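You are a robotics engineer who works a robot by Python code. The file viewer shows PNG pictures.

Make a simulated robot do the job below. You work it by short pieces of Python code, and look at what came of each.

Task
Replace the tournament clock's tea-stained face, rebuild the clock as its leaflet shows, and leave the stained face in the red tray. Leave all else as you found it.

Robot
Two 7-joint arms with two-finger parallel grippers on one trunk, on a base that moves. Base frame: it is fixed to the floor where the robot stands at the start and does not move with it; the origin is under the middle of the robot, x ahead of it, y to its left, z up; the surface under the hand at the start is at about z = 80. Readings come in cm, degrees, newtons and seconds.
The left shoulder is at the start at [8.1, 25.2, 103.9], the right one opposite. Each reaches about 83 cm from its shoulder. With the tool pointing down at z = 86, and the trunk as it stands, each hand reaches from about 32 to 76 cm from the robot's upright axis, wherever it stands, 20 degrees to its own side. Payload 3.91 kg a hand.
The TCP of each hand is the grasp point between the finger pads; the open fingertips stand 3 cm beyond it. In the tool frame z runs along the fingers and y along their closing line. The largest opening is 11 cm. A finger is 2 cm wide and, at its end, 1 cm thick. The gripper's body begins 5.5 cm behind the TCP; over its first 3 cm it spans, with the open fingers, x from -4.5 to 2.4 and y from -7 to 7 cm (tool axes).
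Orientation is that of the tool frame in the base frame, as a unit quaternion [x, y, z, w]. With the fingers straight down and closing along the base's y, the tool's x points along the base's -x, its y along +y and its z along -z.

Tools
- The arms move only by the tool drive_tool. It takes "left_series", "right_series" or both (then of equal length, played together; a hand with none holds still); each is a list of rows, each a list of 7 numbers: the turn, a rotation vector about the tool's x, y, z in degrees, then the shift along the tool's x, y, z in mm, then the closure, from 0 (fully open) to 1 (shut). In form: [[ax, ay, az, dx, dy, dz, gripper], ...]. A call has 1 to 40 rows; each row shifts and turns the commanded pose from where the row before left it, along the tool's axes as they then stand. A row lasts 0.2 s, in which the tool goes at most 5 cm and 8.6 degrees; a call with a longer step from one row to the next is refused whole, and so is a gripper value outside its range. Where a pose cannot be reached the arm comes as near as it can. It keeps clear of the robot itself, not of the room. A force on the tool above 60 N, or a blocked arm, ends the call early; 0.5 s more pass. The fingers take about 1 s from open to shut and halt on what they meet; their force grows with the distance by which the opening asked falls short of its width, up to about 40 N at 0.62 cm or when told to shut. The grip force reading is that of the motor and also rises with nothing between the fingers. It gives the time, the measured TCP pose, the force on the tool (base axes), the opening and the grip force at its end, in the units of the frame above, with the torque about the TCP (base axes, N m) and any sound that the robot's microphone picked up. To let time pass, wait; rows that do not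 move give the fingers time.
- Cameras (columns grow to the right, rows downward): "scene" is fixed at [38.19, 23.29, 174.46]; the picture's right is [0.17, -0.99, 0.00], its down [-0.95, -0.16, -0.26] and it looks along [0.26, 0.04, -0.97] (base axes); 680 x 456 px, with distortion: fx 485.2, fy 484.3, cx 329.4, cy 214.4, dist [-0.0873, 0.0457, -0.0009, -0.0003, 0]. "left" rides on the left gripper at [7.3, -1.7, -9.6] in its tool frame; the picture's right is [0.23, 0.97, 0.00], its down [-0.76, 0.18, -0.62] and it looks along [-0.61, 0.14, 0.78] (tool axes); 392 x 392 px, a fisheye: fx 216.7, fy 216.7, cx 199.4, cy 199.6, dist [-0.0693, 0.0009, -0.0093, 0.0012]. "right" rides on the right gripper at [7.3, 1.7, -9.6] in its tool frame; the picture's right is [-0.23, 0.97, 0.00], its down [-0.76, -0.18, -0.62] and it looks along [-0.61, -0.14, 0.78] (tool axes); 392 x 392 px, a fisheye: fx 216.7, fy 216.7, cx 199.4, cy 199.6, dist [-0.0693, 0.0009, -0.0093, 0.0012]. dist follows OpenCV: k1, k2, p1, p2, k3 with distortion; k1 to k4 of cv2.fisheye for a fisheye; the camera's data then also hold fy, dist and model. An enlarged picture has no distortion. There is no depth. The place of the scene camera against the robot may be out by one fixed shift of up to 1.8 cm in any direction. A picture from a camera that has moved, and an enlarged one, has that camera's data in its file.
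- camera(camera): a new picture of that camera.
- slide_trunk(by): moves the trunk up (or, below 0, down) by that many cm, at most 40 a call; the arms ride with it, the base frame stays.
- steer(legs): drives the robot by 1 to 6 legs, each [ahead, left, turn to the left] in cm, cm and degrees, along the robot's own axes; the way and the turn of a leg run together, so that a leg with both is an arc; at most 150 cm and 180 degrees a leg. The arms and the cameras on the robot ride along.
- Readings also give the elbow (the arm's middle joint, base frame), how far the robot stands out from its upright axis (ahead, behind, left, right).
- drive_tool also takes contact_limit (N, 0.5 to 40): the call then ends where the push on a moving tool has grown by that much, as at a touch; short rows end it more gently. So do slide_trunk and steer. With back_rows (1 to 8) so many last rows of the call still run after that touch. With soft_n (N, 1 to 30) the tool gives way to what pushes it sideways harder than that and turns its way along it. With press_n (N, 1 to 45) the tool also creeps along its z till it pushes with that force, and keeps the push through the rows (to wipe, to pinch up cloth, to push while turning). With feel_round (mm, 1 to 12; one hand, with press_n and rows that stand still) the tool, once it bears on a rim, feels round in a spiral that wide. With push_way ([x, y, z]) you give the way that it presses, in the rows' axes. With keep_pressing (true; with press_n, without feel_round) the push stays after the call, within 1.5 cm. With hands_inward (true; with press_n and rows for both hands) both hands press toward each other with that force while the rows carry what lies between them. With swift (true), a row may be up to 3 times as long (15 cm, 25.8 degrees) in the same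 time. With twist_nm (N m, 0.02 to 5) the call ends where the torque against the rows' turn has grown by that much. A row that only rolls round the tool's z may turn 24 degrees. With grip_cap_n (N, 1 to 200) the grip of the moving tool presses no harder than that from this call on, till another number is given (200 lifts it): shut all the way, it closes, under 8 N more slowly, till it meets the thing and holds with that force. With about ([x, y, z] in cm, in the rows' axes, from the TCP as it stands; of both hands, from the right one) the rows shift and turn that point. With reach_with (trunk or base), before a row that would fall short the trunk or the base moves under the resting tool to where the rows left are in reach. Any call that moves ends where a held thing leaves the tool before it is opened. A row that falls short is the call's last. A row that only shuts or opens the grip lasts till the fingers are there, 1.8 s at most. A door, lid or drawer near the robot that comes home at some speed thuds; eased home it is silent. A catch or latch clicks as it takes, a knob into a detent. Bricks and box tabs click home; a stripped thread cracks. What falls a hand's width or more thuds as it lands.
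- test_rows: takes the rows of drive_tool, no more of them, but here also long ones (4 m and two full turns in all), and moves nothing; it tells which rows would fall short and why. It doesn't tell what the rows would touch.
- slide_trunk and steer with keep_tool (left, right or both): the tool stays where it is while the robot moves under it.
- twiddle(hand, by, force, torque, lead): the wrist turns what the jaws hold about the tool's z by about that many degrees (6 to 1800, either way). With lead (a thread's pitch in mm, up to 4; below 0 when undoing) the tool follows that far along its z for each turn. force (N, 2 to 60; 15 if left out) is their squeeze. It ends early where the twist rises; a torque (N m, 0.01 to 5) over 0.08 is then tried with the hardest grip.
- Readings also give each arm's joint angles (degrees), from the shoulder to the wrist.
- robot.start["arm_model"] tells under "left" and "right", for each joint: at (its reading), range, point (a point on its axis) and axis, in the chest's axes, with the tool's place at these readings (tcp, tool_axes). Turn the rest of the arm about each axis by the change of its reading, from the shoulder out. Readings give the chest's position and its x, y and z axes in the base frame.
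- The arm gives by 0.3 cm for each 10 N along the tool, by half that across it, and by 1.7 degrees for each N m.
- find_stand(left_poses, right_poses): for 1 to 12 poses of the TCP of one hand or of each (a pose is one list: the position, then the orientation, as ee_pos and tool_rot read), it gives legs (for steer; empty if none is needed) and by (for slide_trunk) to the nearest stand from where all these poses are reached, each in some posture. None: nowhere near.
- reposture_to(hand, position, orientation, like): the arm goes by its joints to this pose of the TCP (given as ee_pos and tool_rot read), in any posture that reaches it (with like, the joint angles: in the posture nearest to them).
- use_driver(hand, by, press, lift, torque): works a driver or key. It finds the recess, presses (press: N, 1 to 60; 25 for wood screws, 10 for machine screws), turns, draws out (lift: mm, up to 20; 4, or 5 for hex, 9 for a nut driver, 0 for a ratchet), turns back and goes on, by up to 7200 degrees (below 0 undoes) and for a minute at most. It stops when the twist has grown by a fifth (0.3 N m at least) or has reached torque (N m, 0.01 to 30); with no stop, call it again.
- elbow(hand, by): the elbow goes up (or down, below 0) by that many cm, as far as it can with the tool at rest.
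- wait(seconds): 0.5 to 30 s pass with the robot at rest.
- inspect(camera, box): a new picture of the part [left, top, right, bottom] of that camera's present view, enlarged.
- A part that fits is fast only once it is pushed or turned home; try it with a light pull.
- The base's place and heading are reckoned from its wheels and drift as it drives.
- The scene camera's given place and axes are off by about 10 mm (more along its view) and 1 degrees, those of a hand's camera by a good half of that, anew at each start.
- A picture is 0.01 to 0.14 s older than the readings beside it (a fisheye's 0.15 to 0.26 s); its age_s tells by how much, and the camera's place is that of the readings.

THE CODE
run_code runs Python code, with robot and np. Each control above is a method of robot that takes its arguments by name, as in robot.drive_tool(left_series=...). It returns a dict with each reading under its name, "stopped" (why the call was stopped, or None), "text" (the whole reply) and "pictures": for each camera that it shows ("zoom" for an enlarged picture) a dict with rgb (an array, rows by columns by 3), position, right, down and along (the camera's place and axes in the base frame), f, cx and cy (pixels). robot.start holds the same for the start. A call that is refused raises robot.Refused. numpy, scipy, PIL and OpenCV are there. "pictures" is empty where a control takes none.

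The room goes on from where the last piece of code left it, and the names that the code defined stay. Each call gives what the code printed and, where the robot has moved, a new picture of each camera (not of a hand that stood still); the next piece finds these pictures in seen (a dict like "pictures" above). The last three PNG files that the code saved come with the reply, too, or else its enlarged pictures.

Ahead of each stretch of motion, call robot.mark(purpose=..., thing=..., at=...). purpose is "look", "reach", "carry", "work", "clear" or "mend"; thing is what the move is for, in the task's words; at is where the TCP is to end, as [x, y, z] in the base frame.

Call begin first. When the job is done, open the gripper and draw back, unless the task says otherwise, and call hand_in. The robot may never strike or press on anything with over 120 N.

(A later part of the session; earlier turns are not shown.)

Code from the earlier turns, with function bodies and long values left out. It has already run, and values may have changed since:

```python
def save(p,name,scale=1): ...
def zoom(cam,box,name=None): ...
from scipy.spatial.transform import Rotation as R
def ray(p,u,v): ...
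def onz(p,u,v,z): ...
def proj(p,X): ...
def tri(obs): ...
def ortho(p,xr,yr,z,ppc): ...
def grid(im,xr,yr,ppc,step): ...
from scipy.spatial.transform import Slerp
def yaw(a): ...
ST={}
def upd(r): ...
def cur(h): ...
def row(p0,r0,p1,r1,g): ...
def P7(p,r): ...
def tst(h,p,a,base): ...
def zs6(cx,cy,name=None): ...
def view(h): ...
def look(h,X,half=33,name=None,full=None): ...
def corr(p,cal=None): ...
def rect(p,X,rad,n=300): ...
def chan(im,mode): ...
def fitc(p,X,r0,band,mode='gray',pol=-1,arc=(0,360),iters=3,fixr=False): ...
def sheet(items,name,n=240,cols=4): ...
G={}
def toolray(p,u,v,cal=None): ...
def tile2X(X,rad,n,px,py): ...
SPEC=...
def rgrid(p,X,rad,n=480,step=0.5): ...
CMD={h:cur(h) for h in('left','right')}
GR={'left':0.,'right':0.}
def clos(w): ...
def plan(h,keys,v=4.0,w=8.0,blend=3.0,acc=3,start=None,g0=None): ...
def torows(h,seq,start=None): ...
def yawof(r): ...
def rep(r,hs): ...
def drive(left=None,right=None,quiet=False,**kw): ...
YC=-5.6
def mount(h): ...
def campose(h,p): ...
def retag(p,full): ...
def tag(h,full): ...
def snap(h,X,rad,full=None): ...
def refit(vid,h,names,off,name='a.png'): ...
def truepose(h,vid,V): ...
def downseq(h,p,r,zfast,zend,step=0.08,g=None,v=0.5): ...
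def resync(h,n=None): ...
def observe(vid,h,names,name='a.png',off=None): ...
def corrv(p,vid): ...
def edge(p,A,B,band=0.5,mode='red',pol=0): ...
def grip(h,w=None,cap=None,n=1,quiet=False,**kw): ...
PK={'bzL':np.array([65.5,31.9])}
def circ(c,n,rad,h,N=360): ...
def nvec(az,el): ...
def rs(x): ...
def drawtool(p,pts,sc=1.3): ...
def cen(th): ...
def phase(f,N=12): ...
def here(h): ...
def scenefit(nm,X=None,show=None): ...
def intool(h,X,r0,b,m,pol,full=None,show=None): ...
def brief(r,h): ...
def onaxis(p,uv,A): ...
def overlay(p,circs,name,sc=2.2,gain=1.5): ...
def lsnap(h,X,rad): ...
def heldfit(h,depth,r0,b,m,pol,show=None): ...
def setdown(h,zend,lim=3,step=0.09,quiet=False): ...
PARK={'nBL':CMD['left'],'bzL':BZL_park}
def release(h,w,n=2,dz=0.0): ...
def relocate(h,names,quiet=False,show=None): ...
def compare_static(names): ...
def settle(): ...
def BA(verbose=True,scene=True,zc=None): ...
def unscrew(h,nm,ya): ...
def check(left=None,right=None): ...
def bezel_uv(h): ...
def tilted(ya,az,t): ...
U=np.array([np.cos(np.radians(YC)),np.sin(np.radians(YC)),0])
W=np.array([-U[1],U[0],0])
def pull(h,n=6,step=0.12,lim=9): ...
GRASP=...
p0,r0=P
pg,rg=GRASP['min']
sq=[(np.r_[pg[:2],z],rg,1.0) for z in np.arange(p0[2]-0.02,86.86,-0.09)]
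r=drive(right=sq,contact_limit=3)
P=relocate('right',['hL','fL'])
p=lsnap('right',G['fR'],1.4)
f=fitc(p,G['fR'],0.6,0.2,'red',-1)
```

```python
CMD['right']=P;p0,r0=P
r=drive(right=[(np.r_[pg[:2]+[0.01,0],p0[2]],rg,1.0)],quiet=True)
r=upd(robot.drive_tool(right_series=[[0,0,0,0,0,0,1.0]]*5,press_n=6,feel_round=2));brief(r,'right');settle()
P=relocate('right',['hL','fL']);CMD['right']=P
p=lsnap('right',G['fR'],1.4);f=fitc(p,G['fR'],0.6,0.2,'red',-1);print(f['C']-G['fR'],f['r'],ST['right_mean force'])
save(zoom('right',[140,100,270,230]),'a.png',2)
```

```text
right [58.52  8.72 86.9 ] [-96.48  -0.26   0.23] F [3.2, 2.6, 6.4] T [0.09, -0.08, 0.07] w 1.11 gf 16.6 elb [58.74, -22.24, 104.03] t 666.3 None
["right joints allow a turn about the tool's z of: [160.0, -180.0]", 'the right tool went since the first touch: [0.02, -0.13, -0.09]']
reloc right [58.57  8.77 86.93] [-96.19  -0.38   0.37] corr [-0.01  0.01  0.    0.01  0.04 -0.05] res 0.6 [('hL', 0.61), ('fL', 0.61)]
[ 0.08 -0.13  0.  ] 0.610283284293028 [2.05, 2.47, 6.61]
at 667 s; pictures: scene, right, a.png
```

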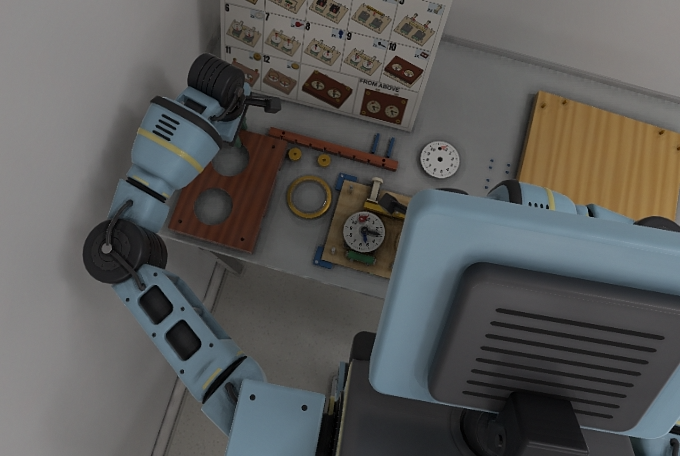

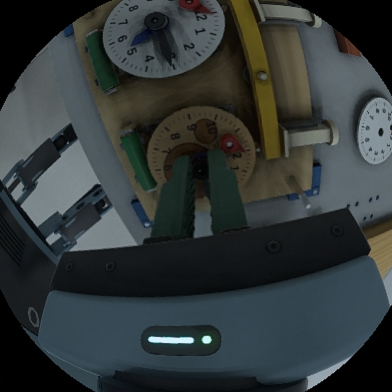

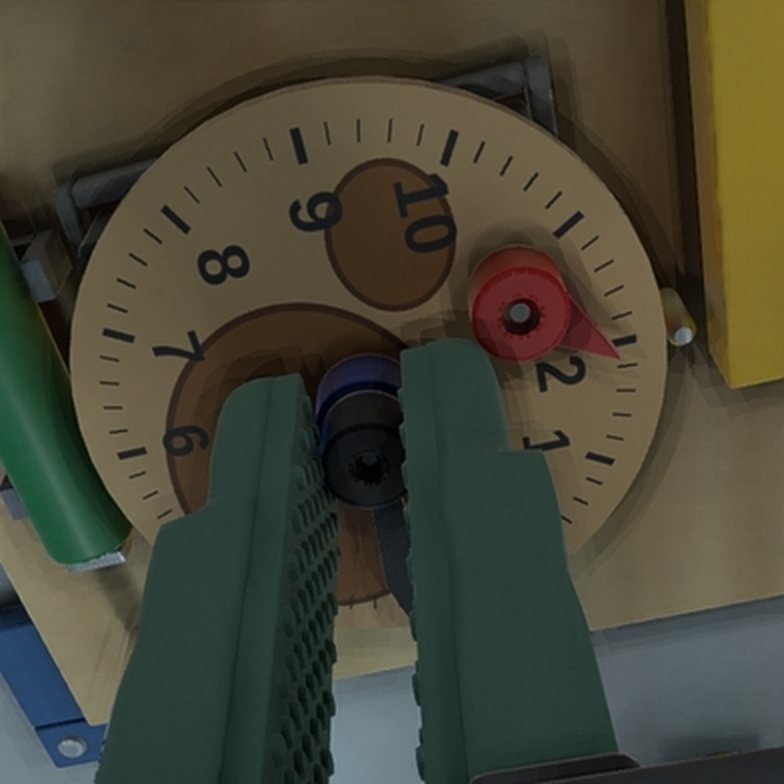

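```python
def boxpts(x,y,z,s=0.6):
    g=[np.linspace(a,b,max(2,int((b-a)/s)+1)) for a,b in(x,y,z)]
    P=np.stack(np.meshgrid(*g,indexing='ij'),-1).reshape(-1,3)
    m=np.zeros(len(P),bool)
    for i,(a,b) in enumerate((x,y,z)): m|=np.isclose(P[:,i],a)|np.isclose(P[:,i],b)
    return P[m]
def hand_pts(h,w):
    s=-1 if h=='left' else 1;w=w/2
    B=[boxpts((-1,1),(w,w+1),(1,3),.4),boxpts((-1,1),(-w-1,-w),(1,3),.4),boxpts((-1.1,1.1),(w,w+1.7),(-5.5,1)),boxpts((-1.1,1.1),(-w-1.7,-w),(-5.5,1)),
       boxpts((-4.5,2.4),(-7,7),(-11,-5.5)),boxpts((-4.5,4.5),(-4.5,4.5),(-16,-11),1),boxpts((-5.5,5.5),(-5.5,5.5),(-24,-16),1),boxpts((5.8,9.6),(s*1.7-1.7,s*1.7+1.7),(-13,-8.3))]
    return np.vstack(B),len(B[0])+len(B[1])
from scipy.spatial import cKDTree
def envclear(P):
    """height of points over the open clock"""
    d=P-np.r_[G['hR'][:2],0];u=d@U;v=d@W;top=np.full(len(P),81.7)
    top[(u>-7.1)&(u<11.5)&(v>-6.6)&(v<17.1)]=82.9
    for c,rad,z in[(G['hR'],4.1,82.95),(G['hL'],4.1,82.95),(G['hL'],0.8,84.7),(G['hR'],0.8,84.7),(G['fL'],0.7,83.8),(G['fR'],0.7,83.8)]+[(G['hL']-W*k,0.5,83.95) for k in(1,1.7,2.4,3.1)]+[(G[n],0.6,85.05) for n in('nFL','nBL','nFR','nBR')]:
        m=np.hypot(*(P-c)[:,:2].T)<rad+0.3;top[m]=np.maximum(top[m],z)
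    return P[:,2]-top
def leftpose(azp,rp,az,t,ya,w=0.0,side=0):
    Rh=tilted(ya,az,t);a=np.radians(azp);tip=np.r_[G['hR'][:2]+rp*np.array([np.cos(a),np.sin(a)]),0]
    Ph=tip-Rh.apply([0,side*(w/2+0.5),3]);pts,nt=hand_pts('left',w);Pw=Ph+Rh.apply(pts);dz=82.93-Pw[:nt,2].min()
    return Ph+[0,0,dz],Rh,Pw+[0,0,dz],nt
def rightpts(c,z,ya,w=1.6): return np.r_[c[:2],z]+yaw(ya).apply(hand_pts('right',w)[0])
def evalpose(Ph,Rh,Pw,nt,trees):
    far=np.linalg.norm(Pw-(Ph+Rh.apply([0,0,3])),axis=1)>4.5
    return round(float(envclear(Pw[far]).min()),1),[(round(float(T.query(Pw[far])[0].min()),1),round(float(T.query(Pw[~far])[0].min()),1)) for T in trees]
res=[]
for ry in(-95.6,):
    T=[cKDTree(rightpts(G['hR'],86.97,ry))]
    for az in range(20,150,10):
        for t in(35,42,50,56):
            for roll in(0,180):
                for rr in(-30,0,30):
                    for azp in(az,):
                        if not 55<=azp<=150: azp=60
                        Ph,Rh,Pw,nt=leftpose(azp,3.0,az,t,az+roll+rr);e,c=evalpose(Ph,Rh,Pw,nt,T)
                        res.append((min(e,c[0][0]),ry,az,t,roll+rr,e,c))
for x in sorted(res,reverse=True)[:14]: print(x)
```

```text
(1.2, -95.6, 110, 56, 210, 1.2, [(1.3, 0.9)])
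(1.2, -95.6, 100, 56, 210, 1.2, [(1.8, 1.1)])
(1.1, -95.6, 120, 56, 0, 1.1, [(1.3, 0.6)])
(1.0, -95.6, 120, 56, -30, 1.0, [(1.0, 0.8)])
(0.8, -95.6, 140, 56, 30, 1.0, [(0.8, 0.3)])
(0.8, -95.6, 140, 56, 0, 1.9, [(0.8, 0.5)])
(0.8, -95.6, 110, 56, -30, 1.0, [(0.8, 1.0)])
(0.8, -95.6, 110, 50, 180, 1.9, [(0.8, 0.7)])
(0.8, -95.6, 100, 50, 210, 2.1, [(0.8, 1.0)])
(0.7, -95.6, 130, 50, 150, 1.9, [(0.7, 0.5)])
(0.7, -95.6, 120, 50, 180, 1.9, [(0.7, 0.5)])
(0.6, -95.6, 20, 56, 30, 0.8, [(0.6, 0.4)])
(0.5, -95.6, 130, 56, -30, 1.0, [(0.5, 0.5)])
(0.5, -95.6, 40, 56, 0, 1.8, [(0.5, 0.7)])
at 667 s; pictures: none, as the robot has not moved
```

```python
res=[]
for ry in(58,70,-122,-110,25,-160,-5):
    T=[cKDTree(np.vstack([rightpts(G['hR'],86.2,ry,1.9),rightpts(G['fR'],86.2,ry,1.8),rightpts(G['hR'],88.5,ry,1.2)]))]
    for az in range(50,135,10):
        for t in(35,42,50,56):
            for roll in(0,180):
                for rr in(-30,0,30):
                    for azp in(85,105):
                        Ph,Rh,Pw,nt=leftpose(azp,3.2,az,t,az+roll+rr);e,c=evalpose(Ph,Rh,Pw,nt,T)
                        res.append((min(e,c[0][0]),ry,azp,az,t,roll+rr,e,c))
for ry in(58,70,-122,-110,25,-160,-5):
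    for x in sorted([x for x in res if x[1]==ry],reverse=True)[:4]: print(x)
```

```text
(0.5, 58, 85, 70, 56, 0, 1.5, [(0.5, 0.1)])
(0.5, 58, 85, 60, 56, 0, 1.5, [(0.5, 0.1)])
(0.3, 58, 105, 80, 56, 0, 0.8, [(0.3, 0.4)])
(0.3, 58, 105, 60, 50, 180, 0.7, [(0.3, 0.2)])
(1.1, 70, 85, 70, 56, 0, 1.5, [(1.1, 0.3)])
(1.0, 70, 85, 90, 56, 0, 1.1, [(1.0, 0.3)])
(0.8, 70, 85, 80, 56, 0, 0.8, [(1.0, 0.3)])
(0.8, 70, 85, 70, 50, 180, 1.7, [(0.8, 0.3)])
(0.7, -122, 105, 120, 56, 0, 1.1, [(0.7, 0.4)])
(0.7, -122, 105, 110, 56, 0, 1.4, [(0.7, 0.4)])
(0.7, -122, 105, 60, 56, 210, 1.3, [(0.7, 0.2)])
(0.7, -122, 85, 70, 56, 210, 1.2, [(0.7, 0.1)])
(1.0, -110, 105, 110, 56, -30, 1.0, [(1.2, 0.4)])
(0.9, -110, 105, 110, 56, 0, 1.4, [(0.9, 0.6)])
(0.9, -110, 85, 80, 56, 210, 0.9, [(0.9, 0.2)])
(0.8, -110, 105, 120, 56, 0, 1.1, [(0.8, 0.5)])
(0.4, 25, 105, 120, 56, 180, 0.4, [(0.5, 0.4)])
(0.4, 25, 105, 110, 56, 180, 0.4, [(0.4, 0.5)])
(0.3, 25, 105, 130, 56, 180, 0.4, [(0.3, 0.4)])
(0.3, 25, 105, 120, 56, 0, 1.1, [(0.3, 0.4)])
(0.4, -160, 105, 130, 56, 0, 0.4, [(0.4, 0.4)])
(0.4, -160, 105, 120, 56, 0, 1.1, [(0.4, 0.5)])
(0.4, -160, 105, 110, 56, 180, 0.4, [(0.7, 0.5)])
(0.3, -160, 105, 110, 56, 0, 1.4, [(0.3, 0.5)])
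(0.5, -5, 105, 110, 56, -30, 1.0, [(0.5, 0.1)])
(0.4, -5, 105, 130, 56, 180, 0.4, [(0.8, 0.4)])
(0.4, -5, 105, 130, 56, 0, 0.4, [(0.4, 0.4)])
(0.4, -5, 105, 120, 56, 180, 0.4, [(0.6, 0.4)])
at 667 s; pictures: none, as the robot has not moved
```

```python
def rgrasp(c,ztip,caz,tau,camup=True,shift=0.0):
    """closing along caz, leaning toward caz-90; the tip edge crosses the hub's axis at ztip"""
    lean=caz-90;ya=lean if camup else lean+180
    Rr=tilted(ya,lean,tau);sx=1 if camup else -1
    return np.r_[c[:2],ztip]-Rr.apply([-sx*shift,0,3]),Rr
def leftedge(pt,az,t,ya,w=0.0,z=82.93):
    """the lowest fingertip edge rests at pt"""
    Rh=tilted(ya,az,t);pts,nt=hand_pts('left',w);Pw=Rh.apply(pts);tips=Pw[:nt];low=tips[tips[:,2]<tips[:,2].min()+0.02].mean(0)
    Ph=np.r_[pt[:2],z]-low;return Ph,Rh,Pw+Ph,nt
def polar(a,r,c=None): c=G['hR'] if c is None else c;return np.r_[c[:2]+r*np.array([np.cos(np.radians(a)),np.sin(np.radians(a))]),0]
def testpair(L,Rg,lvia=None):
    pl0,rl0=CMD['left'];pr0,rr0=CMD['right']
    up=np.array([0,0,8.]);a=L[0]+up+L[1].apply([0,0,-4])
    rl=[row(pl0,rl0,pl0+up,rl0,1),row(pl0+up,rl0,a,L[1],1),row(a,L[1],L[0],L[1],1)]
    rr=[row(pr0,rr0,Rg[0],Rg[1],1),[0,0,0,0,0,0,1],[0,0,0,0,0,0,1]]
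    t=robot.test_rows(left_series=rl,right_series=rr)['text'];return 'ok' if t.startswith('every') else t[:230]
for tau in(20,28):
  Rg=rgrasp(G['hR'],83.97,YC,tau);T=[cKDTree(Rg[0]+Rg[1].apply(hand_pts('right',1.8)[0]))]
  for az,t,ya in((85,30,265),(85,38,265),(85,38,85),(70,35,250),(85,25,265),(85,30,175)):
    Ph,Rh,Pw,nt=leftedge(polar(az+5,3.6),az,t,ya)
    print(tau,az,t,ya,evalpose(Ph,Rh,Pw,nt,T),testpair((Ph,Rh),Rg))
```

```text
20 85 30 265 (4.0, [(0.7, 1.0)]) left hand would fall short: row 2, 3 (row 2: joint 7 at its end (1 is at the shoulder); short by 6.2 cm and 32.0 degrees; the last pose is in reach with the trunk moved by -5.0 cm; with reach_with the robot looks for a place from 
20 85 38 265 (3.1, [(2.5, 1.1)]) left hand would fall short: row 2, 3 (row 2: joint 7 at its end (1 is at the shoulder); short by 7.5 cm and 38.0 degrees; another posture of the arm reaches the last pose; with reach_with the robot looks for a place from which the
20 85 38 85 (3.1, [(0.3, 1.1)]) ok
20 70 35 250 (3.2, [(1.2, 0.8)]) ok
20 85 25 265 (4.2, [(0.2, 1.0)]) left hand would fall short: row 2, 3 (row 2: joint 7 at its end (1 is at the shoulder); short by 6.1 cm and 30.0 degrees; the last pose is in reach with the trunk moved by 10.0 cm; with reach_with the robot looks for a place from 
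20 85 30 175 (3.2, [(0.1, 1.0)]) ok
28 85 30 265 (4.0, [(2.6, 1.1)]) left hand would fall short: row 2, 3 (row 2: joint 7 at its end (1 is at the shoulder); short by 6.3 cm and 32.0 degrees; the last pose is in reach with the trunk moved by -5.0 cm; with reach_with the robot looks for a place from 
28 85 38 265 (3.1, [(4.4, 1.1)]) left hand would fall short: row 2, 3 (row 2: joint 7 at its end (1 is at the shoulder); short by 7.5 cm and 38.0 degrees; another posture of the arm reaches the last pose; with reach_with the robot looks for a place from which the
28 85 38 85 (3.1, [(0.3, 1.1)]) ok
28 70 35 250 (3.2, [(3.1, 0.9)]) ok
28 85 25 265 (4.2, [(1.4, 1.1)]) left hand would fall short: row 2, 3 (row 2: joint 7 at its end (1 is at the shoulder); short by 6.1 cm and 30.0 degrees; the last pose is in reach with the trunk moved by 10.0 cm; with reach_with the robot looks for a place from 
28 85 30 175 (3.2, [(0.2, 1.1)]) ok
at 667 s; pictures: scene
```

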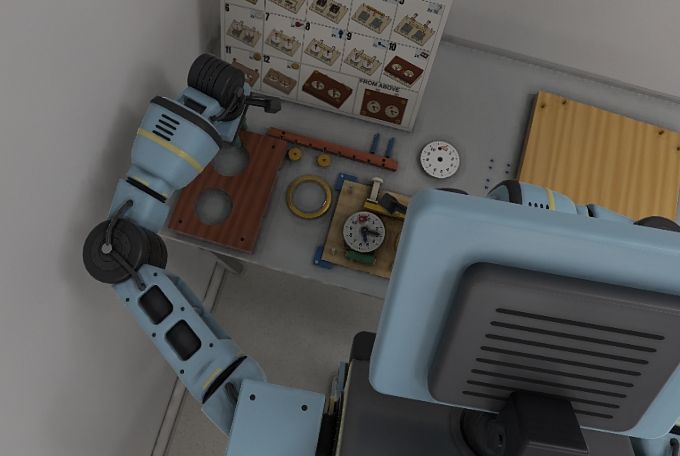

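```python
RM=rgrasp(G['hR'],84.05,YC,25)
LH=leftedge(polar(74,3.7),70,40,250)
RH=rgrasp(G['hR'],83.25,-58,22,shift=0.35)
print(evalpose(*LH,[cKDTree(g[0]+g[1].apply(hand_pts('right',w)[0])+[0,0,dz]) for g,w,dz in((RM,1.9,0),(RM,1.2,1.5),(RH,2.0,0),(RH,1.4,2))]))
def pivot(h,tip0,r0,tip1,r1,n,g):
    sl=Slerp([0,1],R.concatenate([r0,r1]));out=[]
    for i in range(1,n+1):
        s=0.5-0.5*np.cos(np.pi*i/n);rr=sl(s);out.append((tip0+(tip1-tip0)*s-rr.apply([0,0,3]),rr,g))
    return out
CMD['right']=(P[0]+[-0.04,-0.04,-0.28],P[1]);GR['right']=1.0
robot.mark(purpose='mend',thing='minute hand',at=RM[0].tolist())
sr=[(pg+[0,-0.04,-0.12],rg,1.0),(pg,rg,1.0),(pg,rg,1.0)]
drive(right=sr)
release('right',2.0)
CASEPARK=(resync('left'),CMD['left'])
CASEPIC=view('left')
p0,r0=CMD['left'];drive(left=[(p0+[0,0,0.08],r0,clos(4.2))],quiet=True)
p0,r0=CMD['left']
above=LH[0]+[0.6,1.8,4.5]
sl=plan('left',[(p0+[0,0,5.5],None,None),(np.array([66,28,93.5]),tilted(200,70,22),1.0),(above,LH[1],1.0)],v=3,blend=3)
sr=pivot('right',pg+rg.apply([0,0,3]),rg,np.r_[G['hR'][:2],84.05],RM[1],7,GR['right'])
print(len(sl),[np.round(yawof(s[1])[0]) for s in sl]);ok=check(left=sl,right=sr)
```

```text
(2.4, [(3.7, 1.1), (4.2, 1.9), (1.3, 0.2), (1.6, 1.1)])
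right pos [58.4   8.8  87.04] yaw/tilt [-95.35   0.15   0.33] meas-cmd [-0.1  -0.1   0.07] [0.13 0.21 0.33] F [0.0, -0.1, -1.4] T [0.07, -0.05, -0.03] w 1.1 gf 16.2 elb [58.69, -22.09, 104.18]
t 667.4 stopped: None out [62.9, 31.4, 59.2, 31.4] ["right joints allow a turn about the tool's z of: [160.0, -180.0]"]
26 [np.float64(84.0), np.float64(84.0), np.float64(86.0), np.float64(94.0), np.float64(102.0), np.float64(109.0), np.float64(117.0), np.float64(125.0), np.float64(133.0), np.float64(141.0), np.float64(149.0), np.float64(157.0), np.float64(165.0), np.float64(173.0), np.float64(-179.0), np.float64(-171.0), np.float64(-163.0), np.float64(-155.0), np.float64(-148.0), np.float64(-140.0), np.float64(-133.0), np.float64(-125.0), np.float64(-117.0), np.float64(-111.0), np.float64(-107.0), np.float64(-106.0)]
test: every row is in reach
at 669 s; pictures: scene, right, left
```

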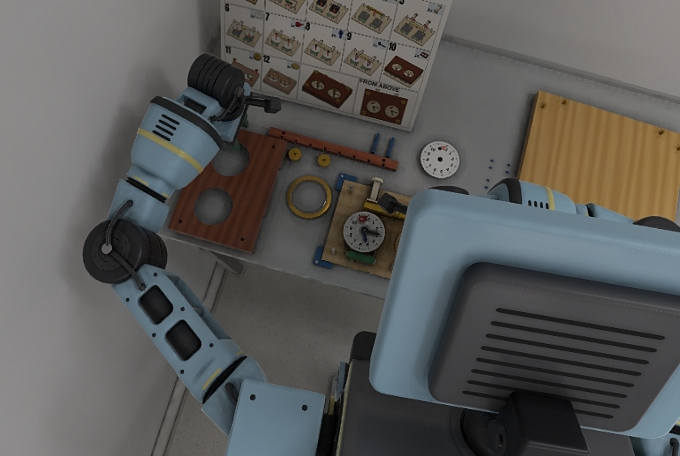

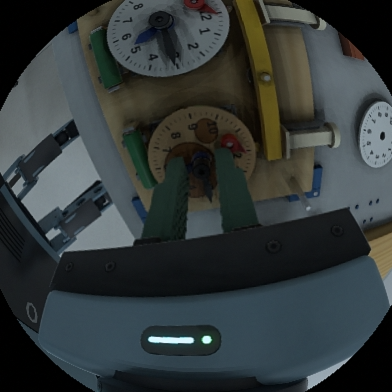

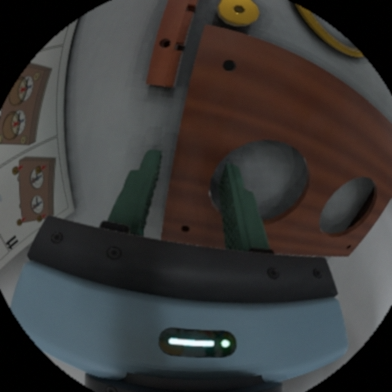

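```python
def pathclear(sl,sr):
    n=max(len(sl),len(sr));sl=sl+[sl[-1]]*(n-len(sl));sr=sr+[sr[-1]]*(n-len(sr));out=[]
    for a,b in zip(sl,sr):
        A=a[0]+a[1].apply(hand_pts('left',max(11*(1-a[2]),0))[0]);B=b[0]+b[1].apply(hand_pts('right',max(11*(1-b[2]),1.2))[0])
        out.append(cKDTree(B).query(A)[0].min())
    return np.round(out,1)
pc=pathclear(sl,sr);print(pc)
if ok and pc.min()>2:
    robot.mark(purpose='reach',thing='stained face (hold it down)',at=LH[0].tolist())
    r=drive(left=sl,right=sr);settle()
    CMD['right']=relocate('right',['hR','fR'],show='c.png')
    save(view('right'),'a.png',2);save(view('left'),'b.png',2)
```

```text
[23.  23.6 24.5 25.1 25.7 26.2 25.2 23.5 21.9 20.6 19.4 18.4 17.3 15.9 14.3 12.8 11.4 10.   8.7  7.5  6.5  5.4  4.2  3.2  2.5  2.4]
left pos [60.74 14.99 90.81] yaw/tilt [-105.57   13.11  -38.12] meas-cmd [ 0.21 -0.33  0.44] [ 0.14  0.33 -0.25] F [-0.9, -0.2, -0.3] T [-0.01, 0.03, -0.02] w 0.0 gf 31.1 elb [47.94, 51.77, 101.88]
right pos [58.28  7.54 86.61] yaw/tilt [-94.77  -1.71  24.78] meas-cmd [-0.11 -0.07 -0.16] [-0.13  0.46  0.55] F [0.3, -0.2, 0.1] T [-0.01, -0.01, 0.02] w 1.99 gf 0.1 elb [57.54, -30.83, 99.05]
t 674.2 stopped: None out [53.3, 31.4, 57.0, 38.7] ["left joints allow a turn about the tool's z of: [310.0, -50.0]", "right joints allow a turn about the tool's z of: [180.0, -180.0]"]
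reloc right [58.36  7.65 86.64] [-94.93  -1.9   24.79] corr [-0.   -0.   -0.15  0.03  0.18 -0.01] res 0.3 [('hR', 0.57), ('fR', 0.6)]
at 675 s; pictures: scene, right, left, c.png, a.png, b.png
```

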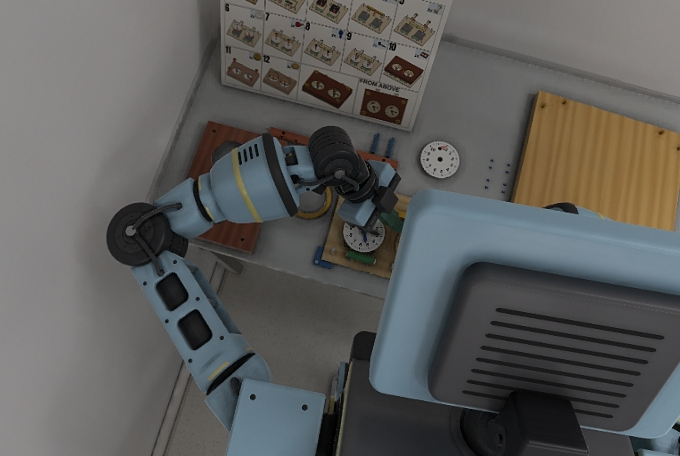

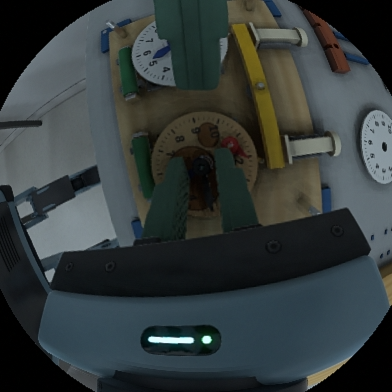

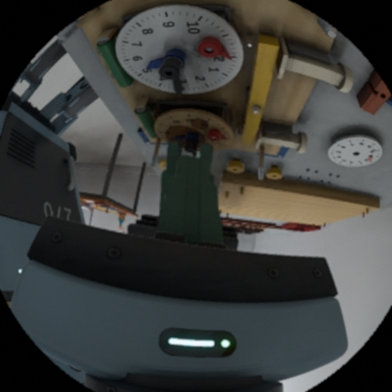

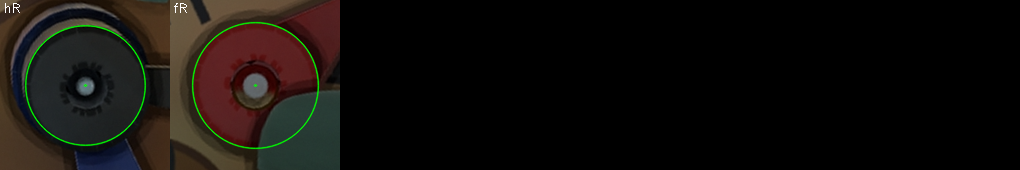

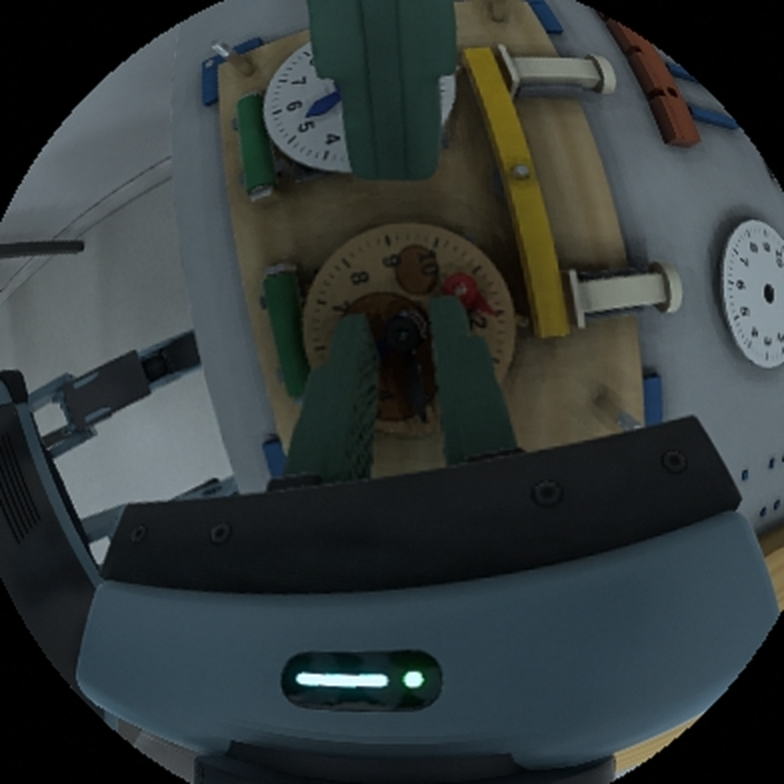

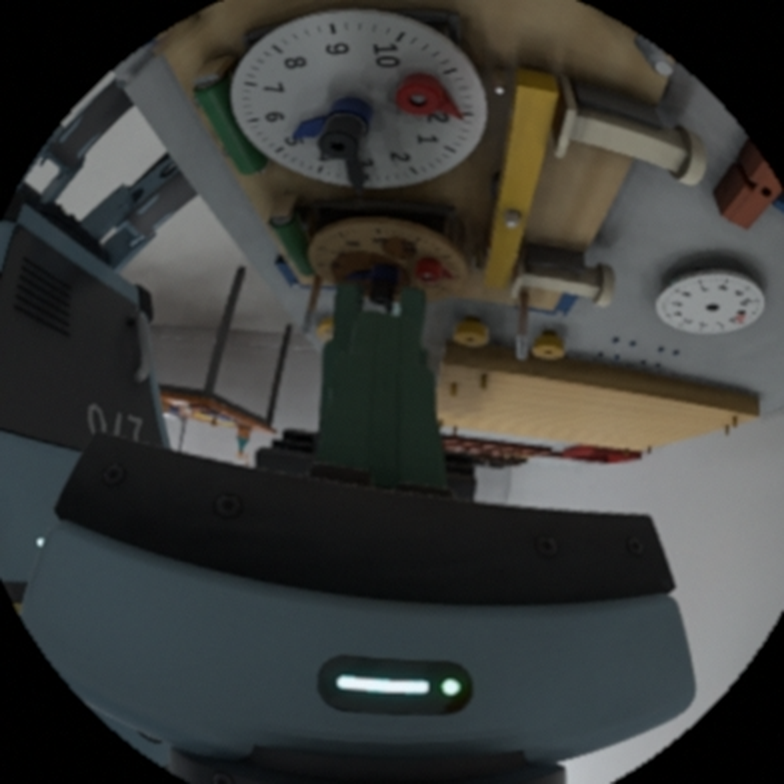

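```python
CMD['left']=relocate('left',['hL','fL'],show='c.png')
LH=leftedge(polar(79,3.1),70,40,250)
print(evalpose(*LH,[cKDTree(g[0]+g[1].apply(hand_pts('right',w)[0])+[0,0,dz]) for g,w,dz in((RM,1.2,0),(RM,1.2,1.5))]))
sl=plan('left',[(LH[0]+[0.1,0.3,1.6],LH[1],None),(LH[0]+[0,0,0.4],LH[1],None)],v=1.2,acc=2,blend=1)
sr=[(RM[0],RM[1],GR['right'])]*2+[(RM[0],RM[1],1.0)]
r=drive(left=sl,right=sr)
robot.mark(purpose='work',thing='stained face (hold it down)',at=LH[0].tolist())
r=setdown('left',LH[0][2]-0.4,lim=2.2,step=0.07);print(LH[0])
save(zoom('right',[140,100,270,230]),'a.png',2);save(zoom('left',[140,90,250,200]),'b.png',2)
```

```text
reloc left [60.77 15.16 90.62] [-105.78   12.93  -38.15] corr [-0.   -0.01 -0.08  0.02  0.01  0.06] res 0.3 [('hL', 0.62), ('fL', 0.61)]
(2.9, [(3.2, 0.6), (3.6, 1.5)])
left pos [59.32 12.98 86.25] yaw/tilt [-105.1    12.63  -38.36] meas-cmd [-0.18 -0.03 -0.02] [-0.    0.24  0.41] F [0.5, 0.7, -0.3] T [0.01, 0.03, 0.0] w 0.0 gf 31.1 elb [48.16, 51.04, 99.77]
right pos [58.22  7.45 86.93] yaw/tilt [-94.76  -2.13  24.85] meas-cmd [-0.17 -0.16  0.16] [-0.05  0.08  0.38] F [0.1, 0.6, 0.1] T [0.01, 0.0, 0.03] w 1.13 gf 14.3 elb [57.45, -31.21, 99.42]
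t 676.4 stopped: None out [51.7, 31.4, 56.1, 38.8] ["left joints allow a turn about the tool's z of: [300.0, -80.0]", "right joints allow a turn about the tool's z of: [180.0, -180.0]"]
left pos [59.49 12.97 85.92] yaw/tilt [-105.06   12.72  -38.43] meas-cmd [-0.01 -0.04  0.45] [-0.06  0.33  0.39] F [-0.7, -0.1, 1.1] T [-0.02, 0.01, -0.01] w 0.0 gf 31.6 elb [48.32, 51.23, 99.93]
t 678.5 stopped: stopped in row 8 (left hand): the force on the tool changed by as much as was asked; the commanded pose now lies on the row's line, as far along as the tool got out [51.8, 31.4, 56.1, 38.8] ["left joints allow a turn about the tool's z of: [300.0, -40.0]", "stopped in row 8 (left hand): the force on the tool changed by as much as was asked; the commanded pose now lies on the row's line, as far along as the tool got"]
touch at [59.42 13.   85.9 ]
[59.5  13.01 85.87]
at 678 s; pictures: scene, right, left, c.png, a.png, b.png
```

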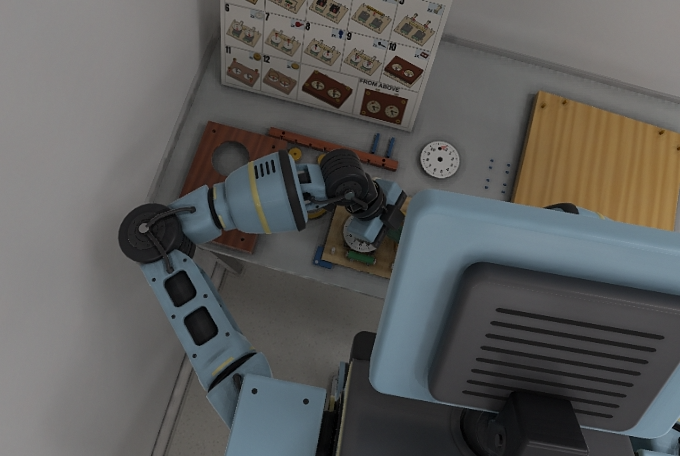

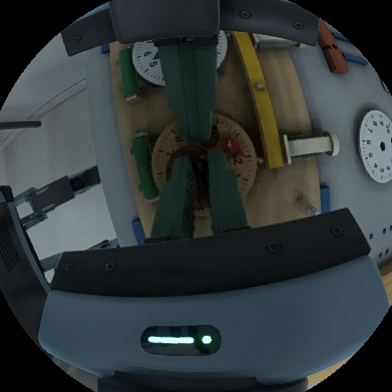

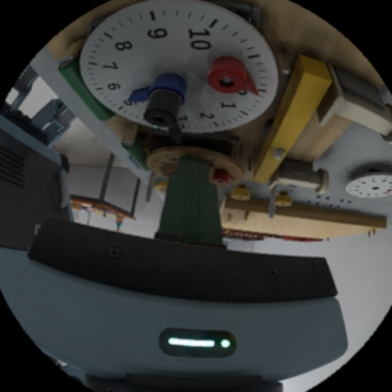

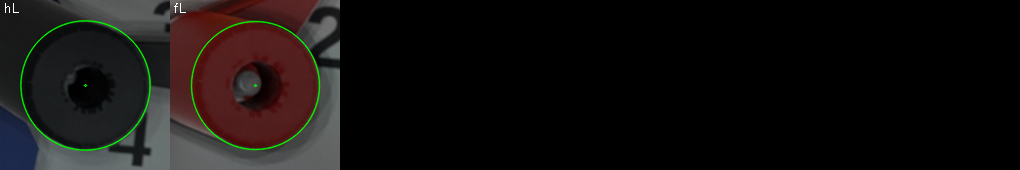

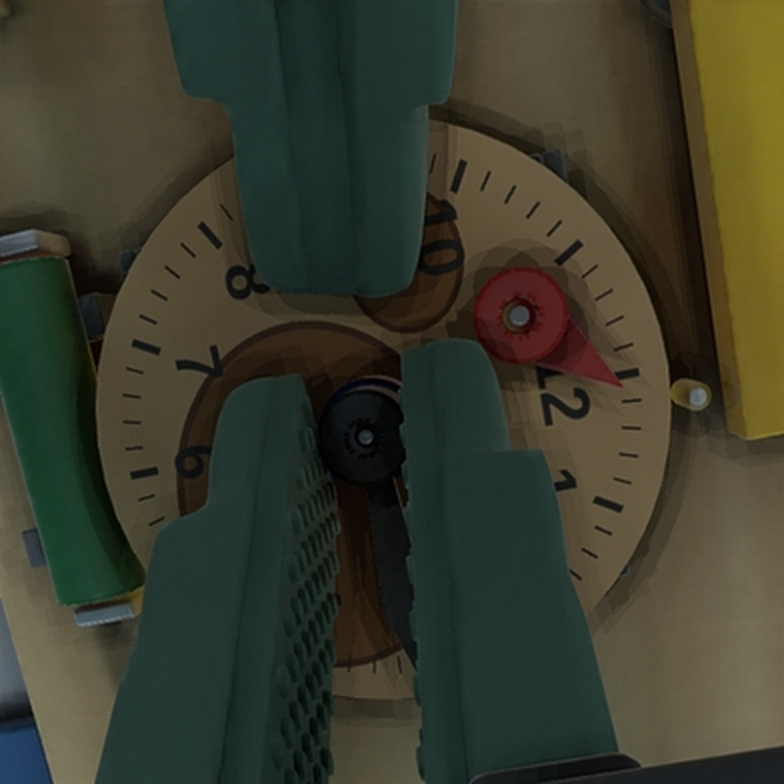

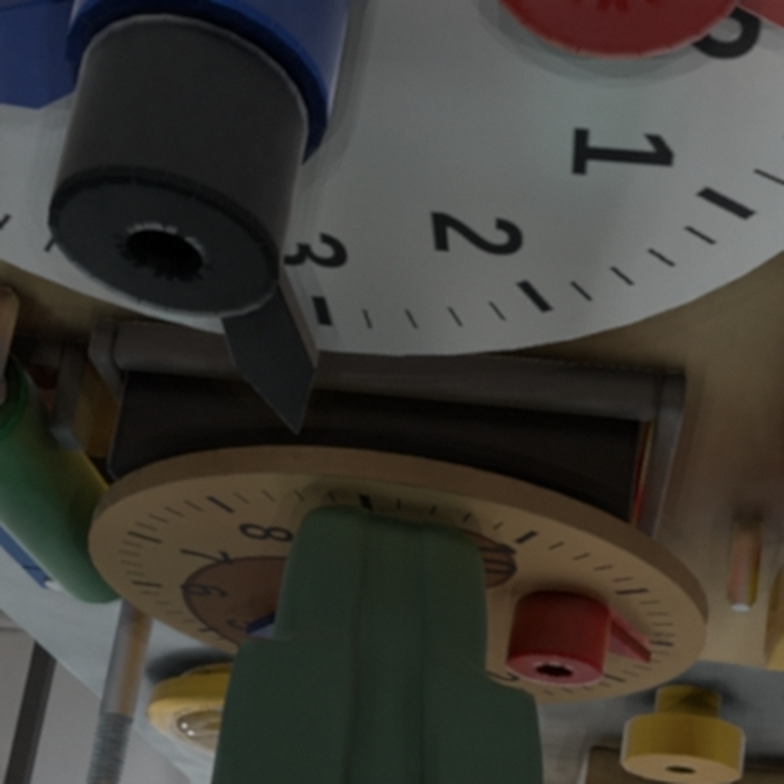

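```python
robot.mark(purpose='work',thing='minute hand',at=(RM[0]+[0,0,1.3]).tolist())
p0,r0=CMD['right']
r=drive(right=[(p0,r0,1.0)]+[(p0+[0,0,0.2*(i+1)],r0,1.0) for i in range(6)],contact_limit=14,grip_cap_n=24)
upd(robot.wait(seconds=0.5));print(ST['right_mean force'],ST['left_mean force'],ST['right_gripper_width'])
save(zoom('right',[140,100,270,230]),'a.png',2);save(zoom('left',[140,90,250,200]),'b.png',2)
```

```text
right pos [58.11  7.49 88.14] yaw/tilt [-94.82  -2.22  24.75] meas-cmd [-0.28 -0.12  0.17] [-0.15  0.02  0.29] F [-0.2, -0.4, -0.7] T [0.02, 0.02, 0.01] w 1.12 gf 23.7 elb [57.24, -30.97, 100.11]
t 680.5 stopped: None out [51.8, 31.4, 56.0, 38.7] ["right joints allow a turn about the tool's z of: [170.0, -180.0]", 'heard: pop']
[-0.52, -0.01, -0.01] [-0.08, -0.08, 0.38] 1.12
at 681 s; pictures: scene, right, a.png, b.png
```

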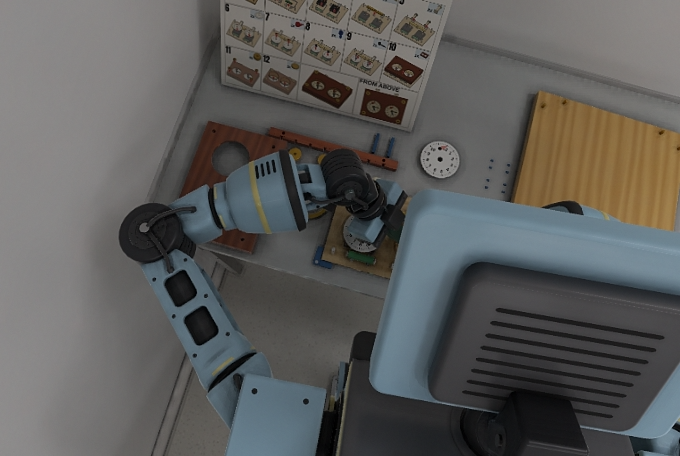

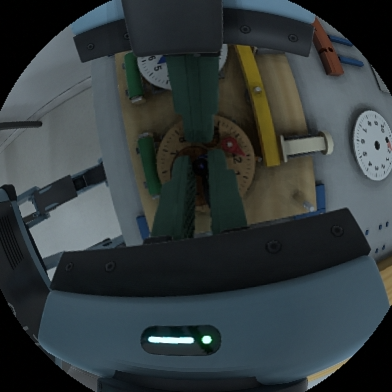

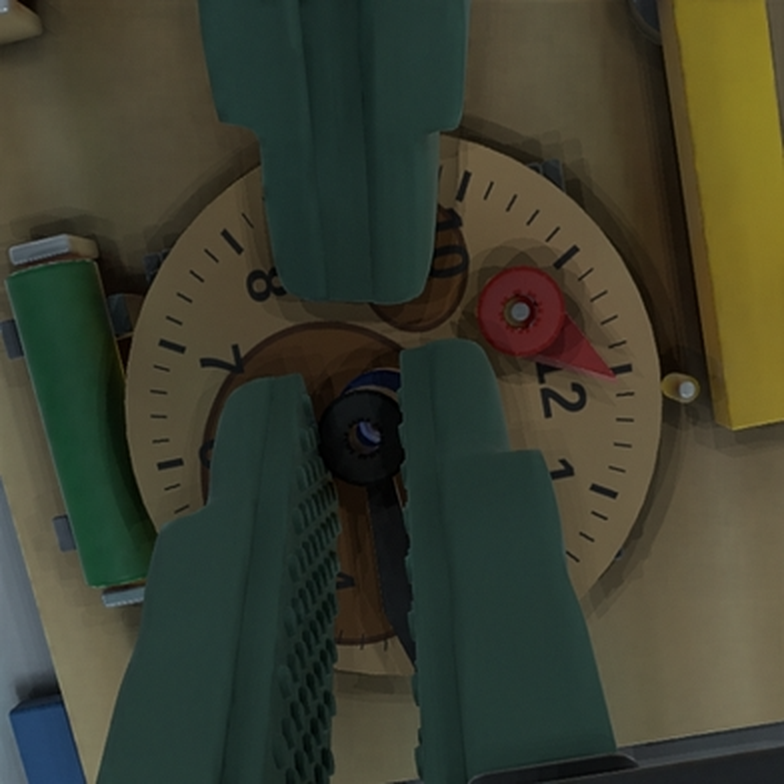

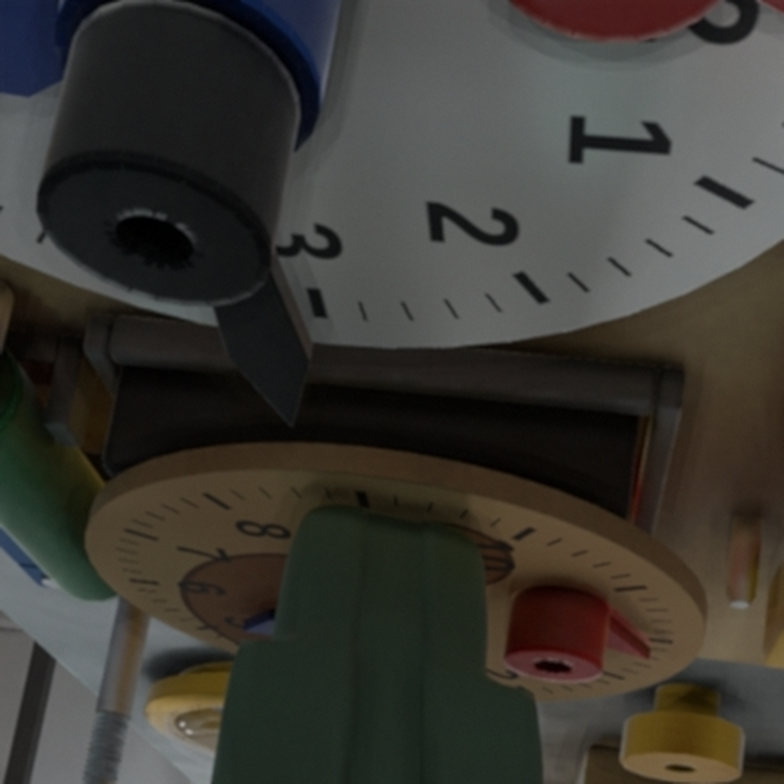

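```python
def yawby(a,r): return R.from_euler('z',a,degrees=True)*r
def place_pose(grasp,c0,dz,xy,dyaw):
    """the grasp pose moved so that the part at c0 stands at xy, dz lower, turned by dyaw"""
    Rz=R.from_euler('z',dyaw,degrees=True);rel=grasp[0]-np.r_[c0[:2],0]
    return np.r_[xy,0]+Rz.apply(rel)+[0,0,dz],Rz*grasp[1]
PK['min']=np.array([55.0,-17.5]);PM=place_pose(RM,G['hR'],-3.8,PK['min'],40)
p0,r0=CMD['right']
sq=plan('right',[(p0+[0,-1.0,2.0],None,None),(np.r_[PM[0][:2],89.3],yawby(-4,PM[1]),None),(PM[0]+[0,0,0.8],PM[1],None)],v=3,blend=[1,2])
if check(right=sq):
    robot.mark(purpose='carry',thing='minute hand',at=PM[0].tolist())
    r=drive(right=sq)
    if not r['stopped']: r=setdown('right',PM[0][2]-0.4,lim=2.5,step=0.08)
print(PM[0]);save(zoom('right',[140,100,270,230]),'a.png',2)
```

```text
test: every row is in reach
right pos [ 55.81 -18.64  83.76] yaw/tilt [-58.06  13.99  21.13] meas-cmd [ 0.09 -0.09 -0.01] [0.11 0.13 0.17] F [-0.6, 0.0, 0.8] T [0.01, -0.01, -0.02] w 1.12 gf 23.6 elb [42.97, -50.76, 98.72]
t 684.2 stopped: None out [51.8, 31.4, 56.0, 59.8] ["right joints allow a turn about the tool's z of: [240.0, -110.0]"]
right pos [ 55.79 -18.67  83.08] yaw/tilt [-58.16  13.97  21.13] meas-cmd [ 0.07 -0.12  0.51] [0.09 0.14 0.07] F [-0.4, -0.5, -0.4] T [0.0, 0.03, -0.01] w 1.12 gf 23.3 elb [43.0, -50.8, 98.3]
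t 687.3 stopped: stopped in row 13 (right hand): the force on the tool changed by as much as was asked; the commanded pose now lies on the row's line, as far along as the tool got out [51.8, 31.4, 56.0, 59.8] ["right joints allow a turn about the tool's z of: [240.0, -110.0]", "stopped in row 13 (right hand): the force on the tool changed by as much as was asked; the commanded pose now lies on the row's line, as far along as the tool got"]
touch at [ 55.76 -18.67  83.12]
[ 55.72 -18.55  82.97]
at 687 s; pictures: scene, right, a.png
```

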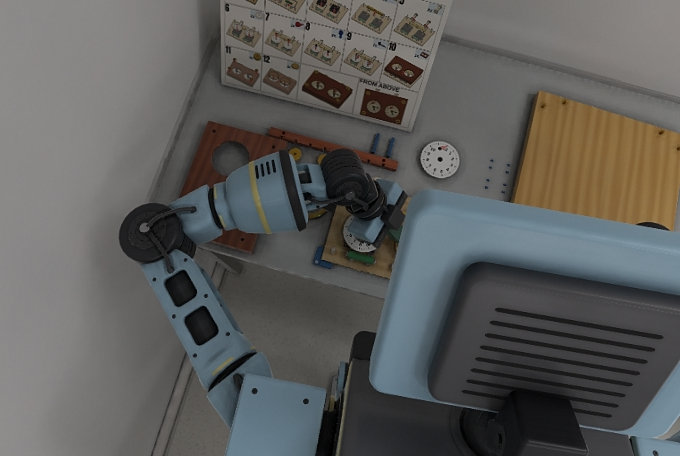

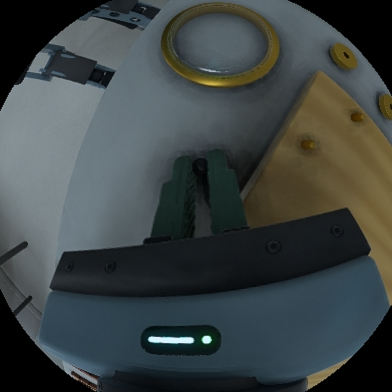

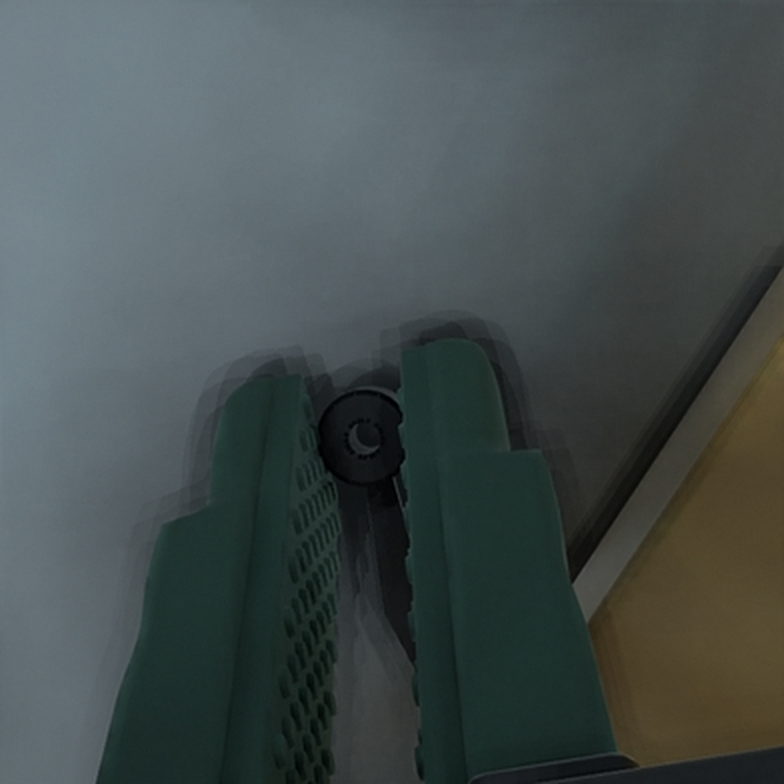

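```python
def cyl(c,r,z0,z1):
    t=np.linspace(0,2*np.pi,24,endpoint=False)
    return np.array([[c[0]+rr*np.cos(a),c[1]+rr*np.sin(a),z] for a in t for rr,z in[(r,zz) for zz in np.linspace(z0,z1,5)]+[(r/2,z1),(0,z1)]])
def blade(c,az,prof,z):
    a=np.radians(az);e=np.array([np.cos(a),np.sin(a),0]);n=np.array([-e[1],e[0],0]);rs_=np.arange(prof[0][0],prof[-1][0]+.01,0.1)
    return np.array([np.r_[c[:2],z]+e*r+n*s*np.interp(r,*zip(*prof)) for r in rs_ for s in(-1,0,1)])
FLAG=np.vstack([cyl(G['fR'],0.6,82.95,83.77),blade(G['fR'],-49.9,[(0.5,0.42),(1.71,0)],83.08)])
HBL=blade(G['hR'],-162.5,[(0.7,0.22),(1.8,0.35),(2.41,0)],83.12)
ARB=np.vstack([cyl(G['hR'],0.14,83.6,84.45),cyl(G['hR'],0.3,82.93,83.65)])
def fing_pts(w):
    w=w/2;return np.vstack([boxpts((-1,1),(s*w,s*(w+1))[::s],(1,3),.15) for s in(1,-1)]+[boxpts((-1.05,1.05),(s*w,s*(w+1.5))[::s],(-1.5,1),.25) for s in(1,-1)])
def dist(A,B): return float(cKDTree(A).query(B)[0].min())
HP={w:hand_pts('right',w)[0] for w in(1.9,)};FPl=fing_pts(0)
res=[]
for caz in(-56,-64,-72):
  for tau in(20,27):
    for camup in(True,False):
      sh=0.4;zt=82.99+(1-sh)*np.sin(np.radians(tau))
      g=rgrasp(G['hR'],zt,caz,tau,camup,sh);FR=g[0]+g[1].apply(fing_pts(1.95));BR=g[0]+g[1].apply(HP[1.9]);BR=BR[BR[:,2]>87]
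      TF,TB=cKDTree(FR),cKDTree(np.vstack([BR,BR+[0,0,1.8]]));own=(round(dist(FR,HBL),2),round(dist(FR,FLAG),2),round(FR[:,2].min()-82.93,2))
      for azp in(58,66):
        for az in(35,50,65):
          for t in(40,46):
            Ph,Rh,Pw,nt=leftedge(polar(azp,3.3),az,t,az+180);FL=Ph+Rh.apply(FPl)
            far=Pw[Pw[:,2]>86]
            a,b,c=TF.query(FL)[0].min(),TB.query(far)[0].min(),dist(FL,FLAG);e=envclear(Pw[np.linalg.norm(Pw-Ph,axis=1)>4]).min()
            res.append((round(min(a*4,b,c*10,e*1.3),2),caz,tau,camup,round(zt,2),own,azp,az,t,round(a,2),round(b,1),round(c,2),round(e,1)))
for x in sorted(res,reverse=True)[:14]: print(*x)
```

```text
2.17 -56 27 True 83.26 (0.51, 0.57, np.float64(0.06)) 58 35 46 0.54 4.1 0.3 1.7
2.17 -56 27 False 83.26 (0.51, 0.57, np.float64(0.06)) 58 35 46 0.54 4.1 0.3 1.7
2.09 -56 20 True 83.2 (0.52, 0.5, np.float64(0.06)) 58 35 46 0.52 3.1 0.3 1.7
2.09 -56 20 False 83.2 (0.52, 0.5, np.float64(0.06)) 58 35 46 0.52 3.5 0.3 1.7
1.46 -56 27 True 83.26 (0.51, 0.57, np.float64(0.06)) 66 35 46 0.36 3.9 0.71 1.7
1.46 -56 27 False 83.26 (0.51, 0.57, np.float64(0.06)) 66 35 46 0.36 3.9 0.71 1.7
1.38 -56 27 True 83.26 (0.51, 0.57, np.float64(0.06)) 58 35 40 0.34 3.5 0.3 3.2
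1.38 -56 27 False 83.26 (0.51, 0.57, np.float64(0.06)) 58 35 40 0.34 3.7 0.3 3.2
1.33 -56 20 True 83.2 (0.52, 0.5, np.float64(0.06)) 58 35 40 0.33 1.8 0.3 3.2
1.33 -56 20 False 83.2 (0.52, 0.5, np.float64(0.06)) 58 35 40 0.33 2.5 0.3 3.2
1.32 -56 20 True 83.2 (0.52, 0.5, np.float64(0.06)) 66 35 46 0.33 2.9 0.71 1.7
1.32 -56 20 False 83.2 (0.52, 0.5, np.float64(0.06)) 66 35 46 0.33 3.3 0.71 1.7
1.26 -64 27 True 83.26 (0.64, 0.76, np.float64(0.06)) 58 35 46 0.31 3.7 0.3 1.7
1.26 -64 27 False 83.26 (0.64, 0.76, np.float64(0.06)) 58 35 46 0.31 3.7 0.3 1.7
at 687 s; pictures: none, as the robot has not moved
```

```python
PARK['min']=CMD['right']
RH=rgrasp(G['hR'],83.25,-56,23,True,0.4)
LH=leftedge(polar(59,3.3),36,44,216)
G['uR']=np.r_[G['hR'][:2],83.77];SPEC['u']=(0.69,0.15,'blue',-1)
robot.mark(purpose='clear',thing='minute hand',at=(PM[0]+[0,0,4]).tolist())
release('right',2.0);settle()
pm=zoom('right',[150,110,260,220]);save(pm,'b.png',2)
p0,r0=CMD['right'];pl0,rl0=CMD['left']
sr=plan('right',[(p0+[0,0,6.0],yawby(-8,r0),None),(RH[0]+[-1,-2.5,4.2],yawby(8,RH[1]),None),(RH[0]+[0,0,1.9],RH[1],None)],v=3.3,blend=[2.5,1.5])
sl=plan('left',[(pl0+[0.1,0.3,1.6],None,None),(LH[0]+[0.3,0.3,1.7],yawby(5,LH[1]),None),(LH[0]+[0.2,0.15,1.2],LH[1],None)],v=1.0,w=5,acc=2,blend=0.7)
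pc=pathclear(sl,sr);print(len(sl),len(sr),pc,[round(envclear(a[0]+a[1].apply(hand_pts('left',0)[0])).min(),1) for a in sl])
robot.mark(purpose='reach',thing='hour hand',at=RH[0].tolist())
if check(left=sl,right=sr) and pc.min()>0.5:
    r=drive(left=sl,right=sr);settle()
    CMD['right']=relocate('right',['uR','fR'],show='c.png')
    save(zoom('right',[140,100,270,230]),'a.png',2)
```

```text
10 15 [25.3 25.5 25.2 22.9 20.  17.4 14.9 12.7 10.8  9.1  6.7  4.6  2.6  1.   0.5] [np.float64(0.3), np.float64(1.0), np.float64(1.5), np.float64(1.6), np.float64(1.6), np.float64(1.7), np.float64(1.6), np.float64(1.5), np.float64(1.3), np.float64(1.2)]
test: every row is in reach
at 688 s; pictures: scene, right, b.png
```

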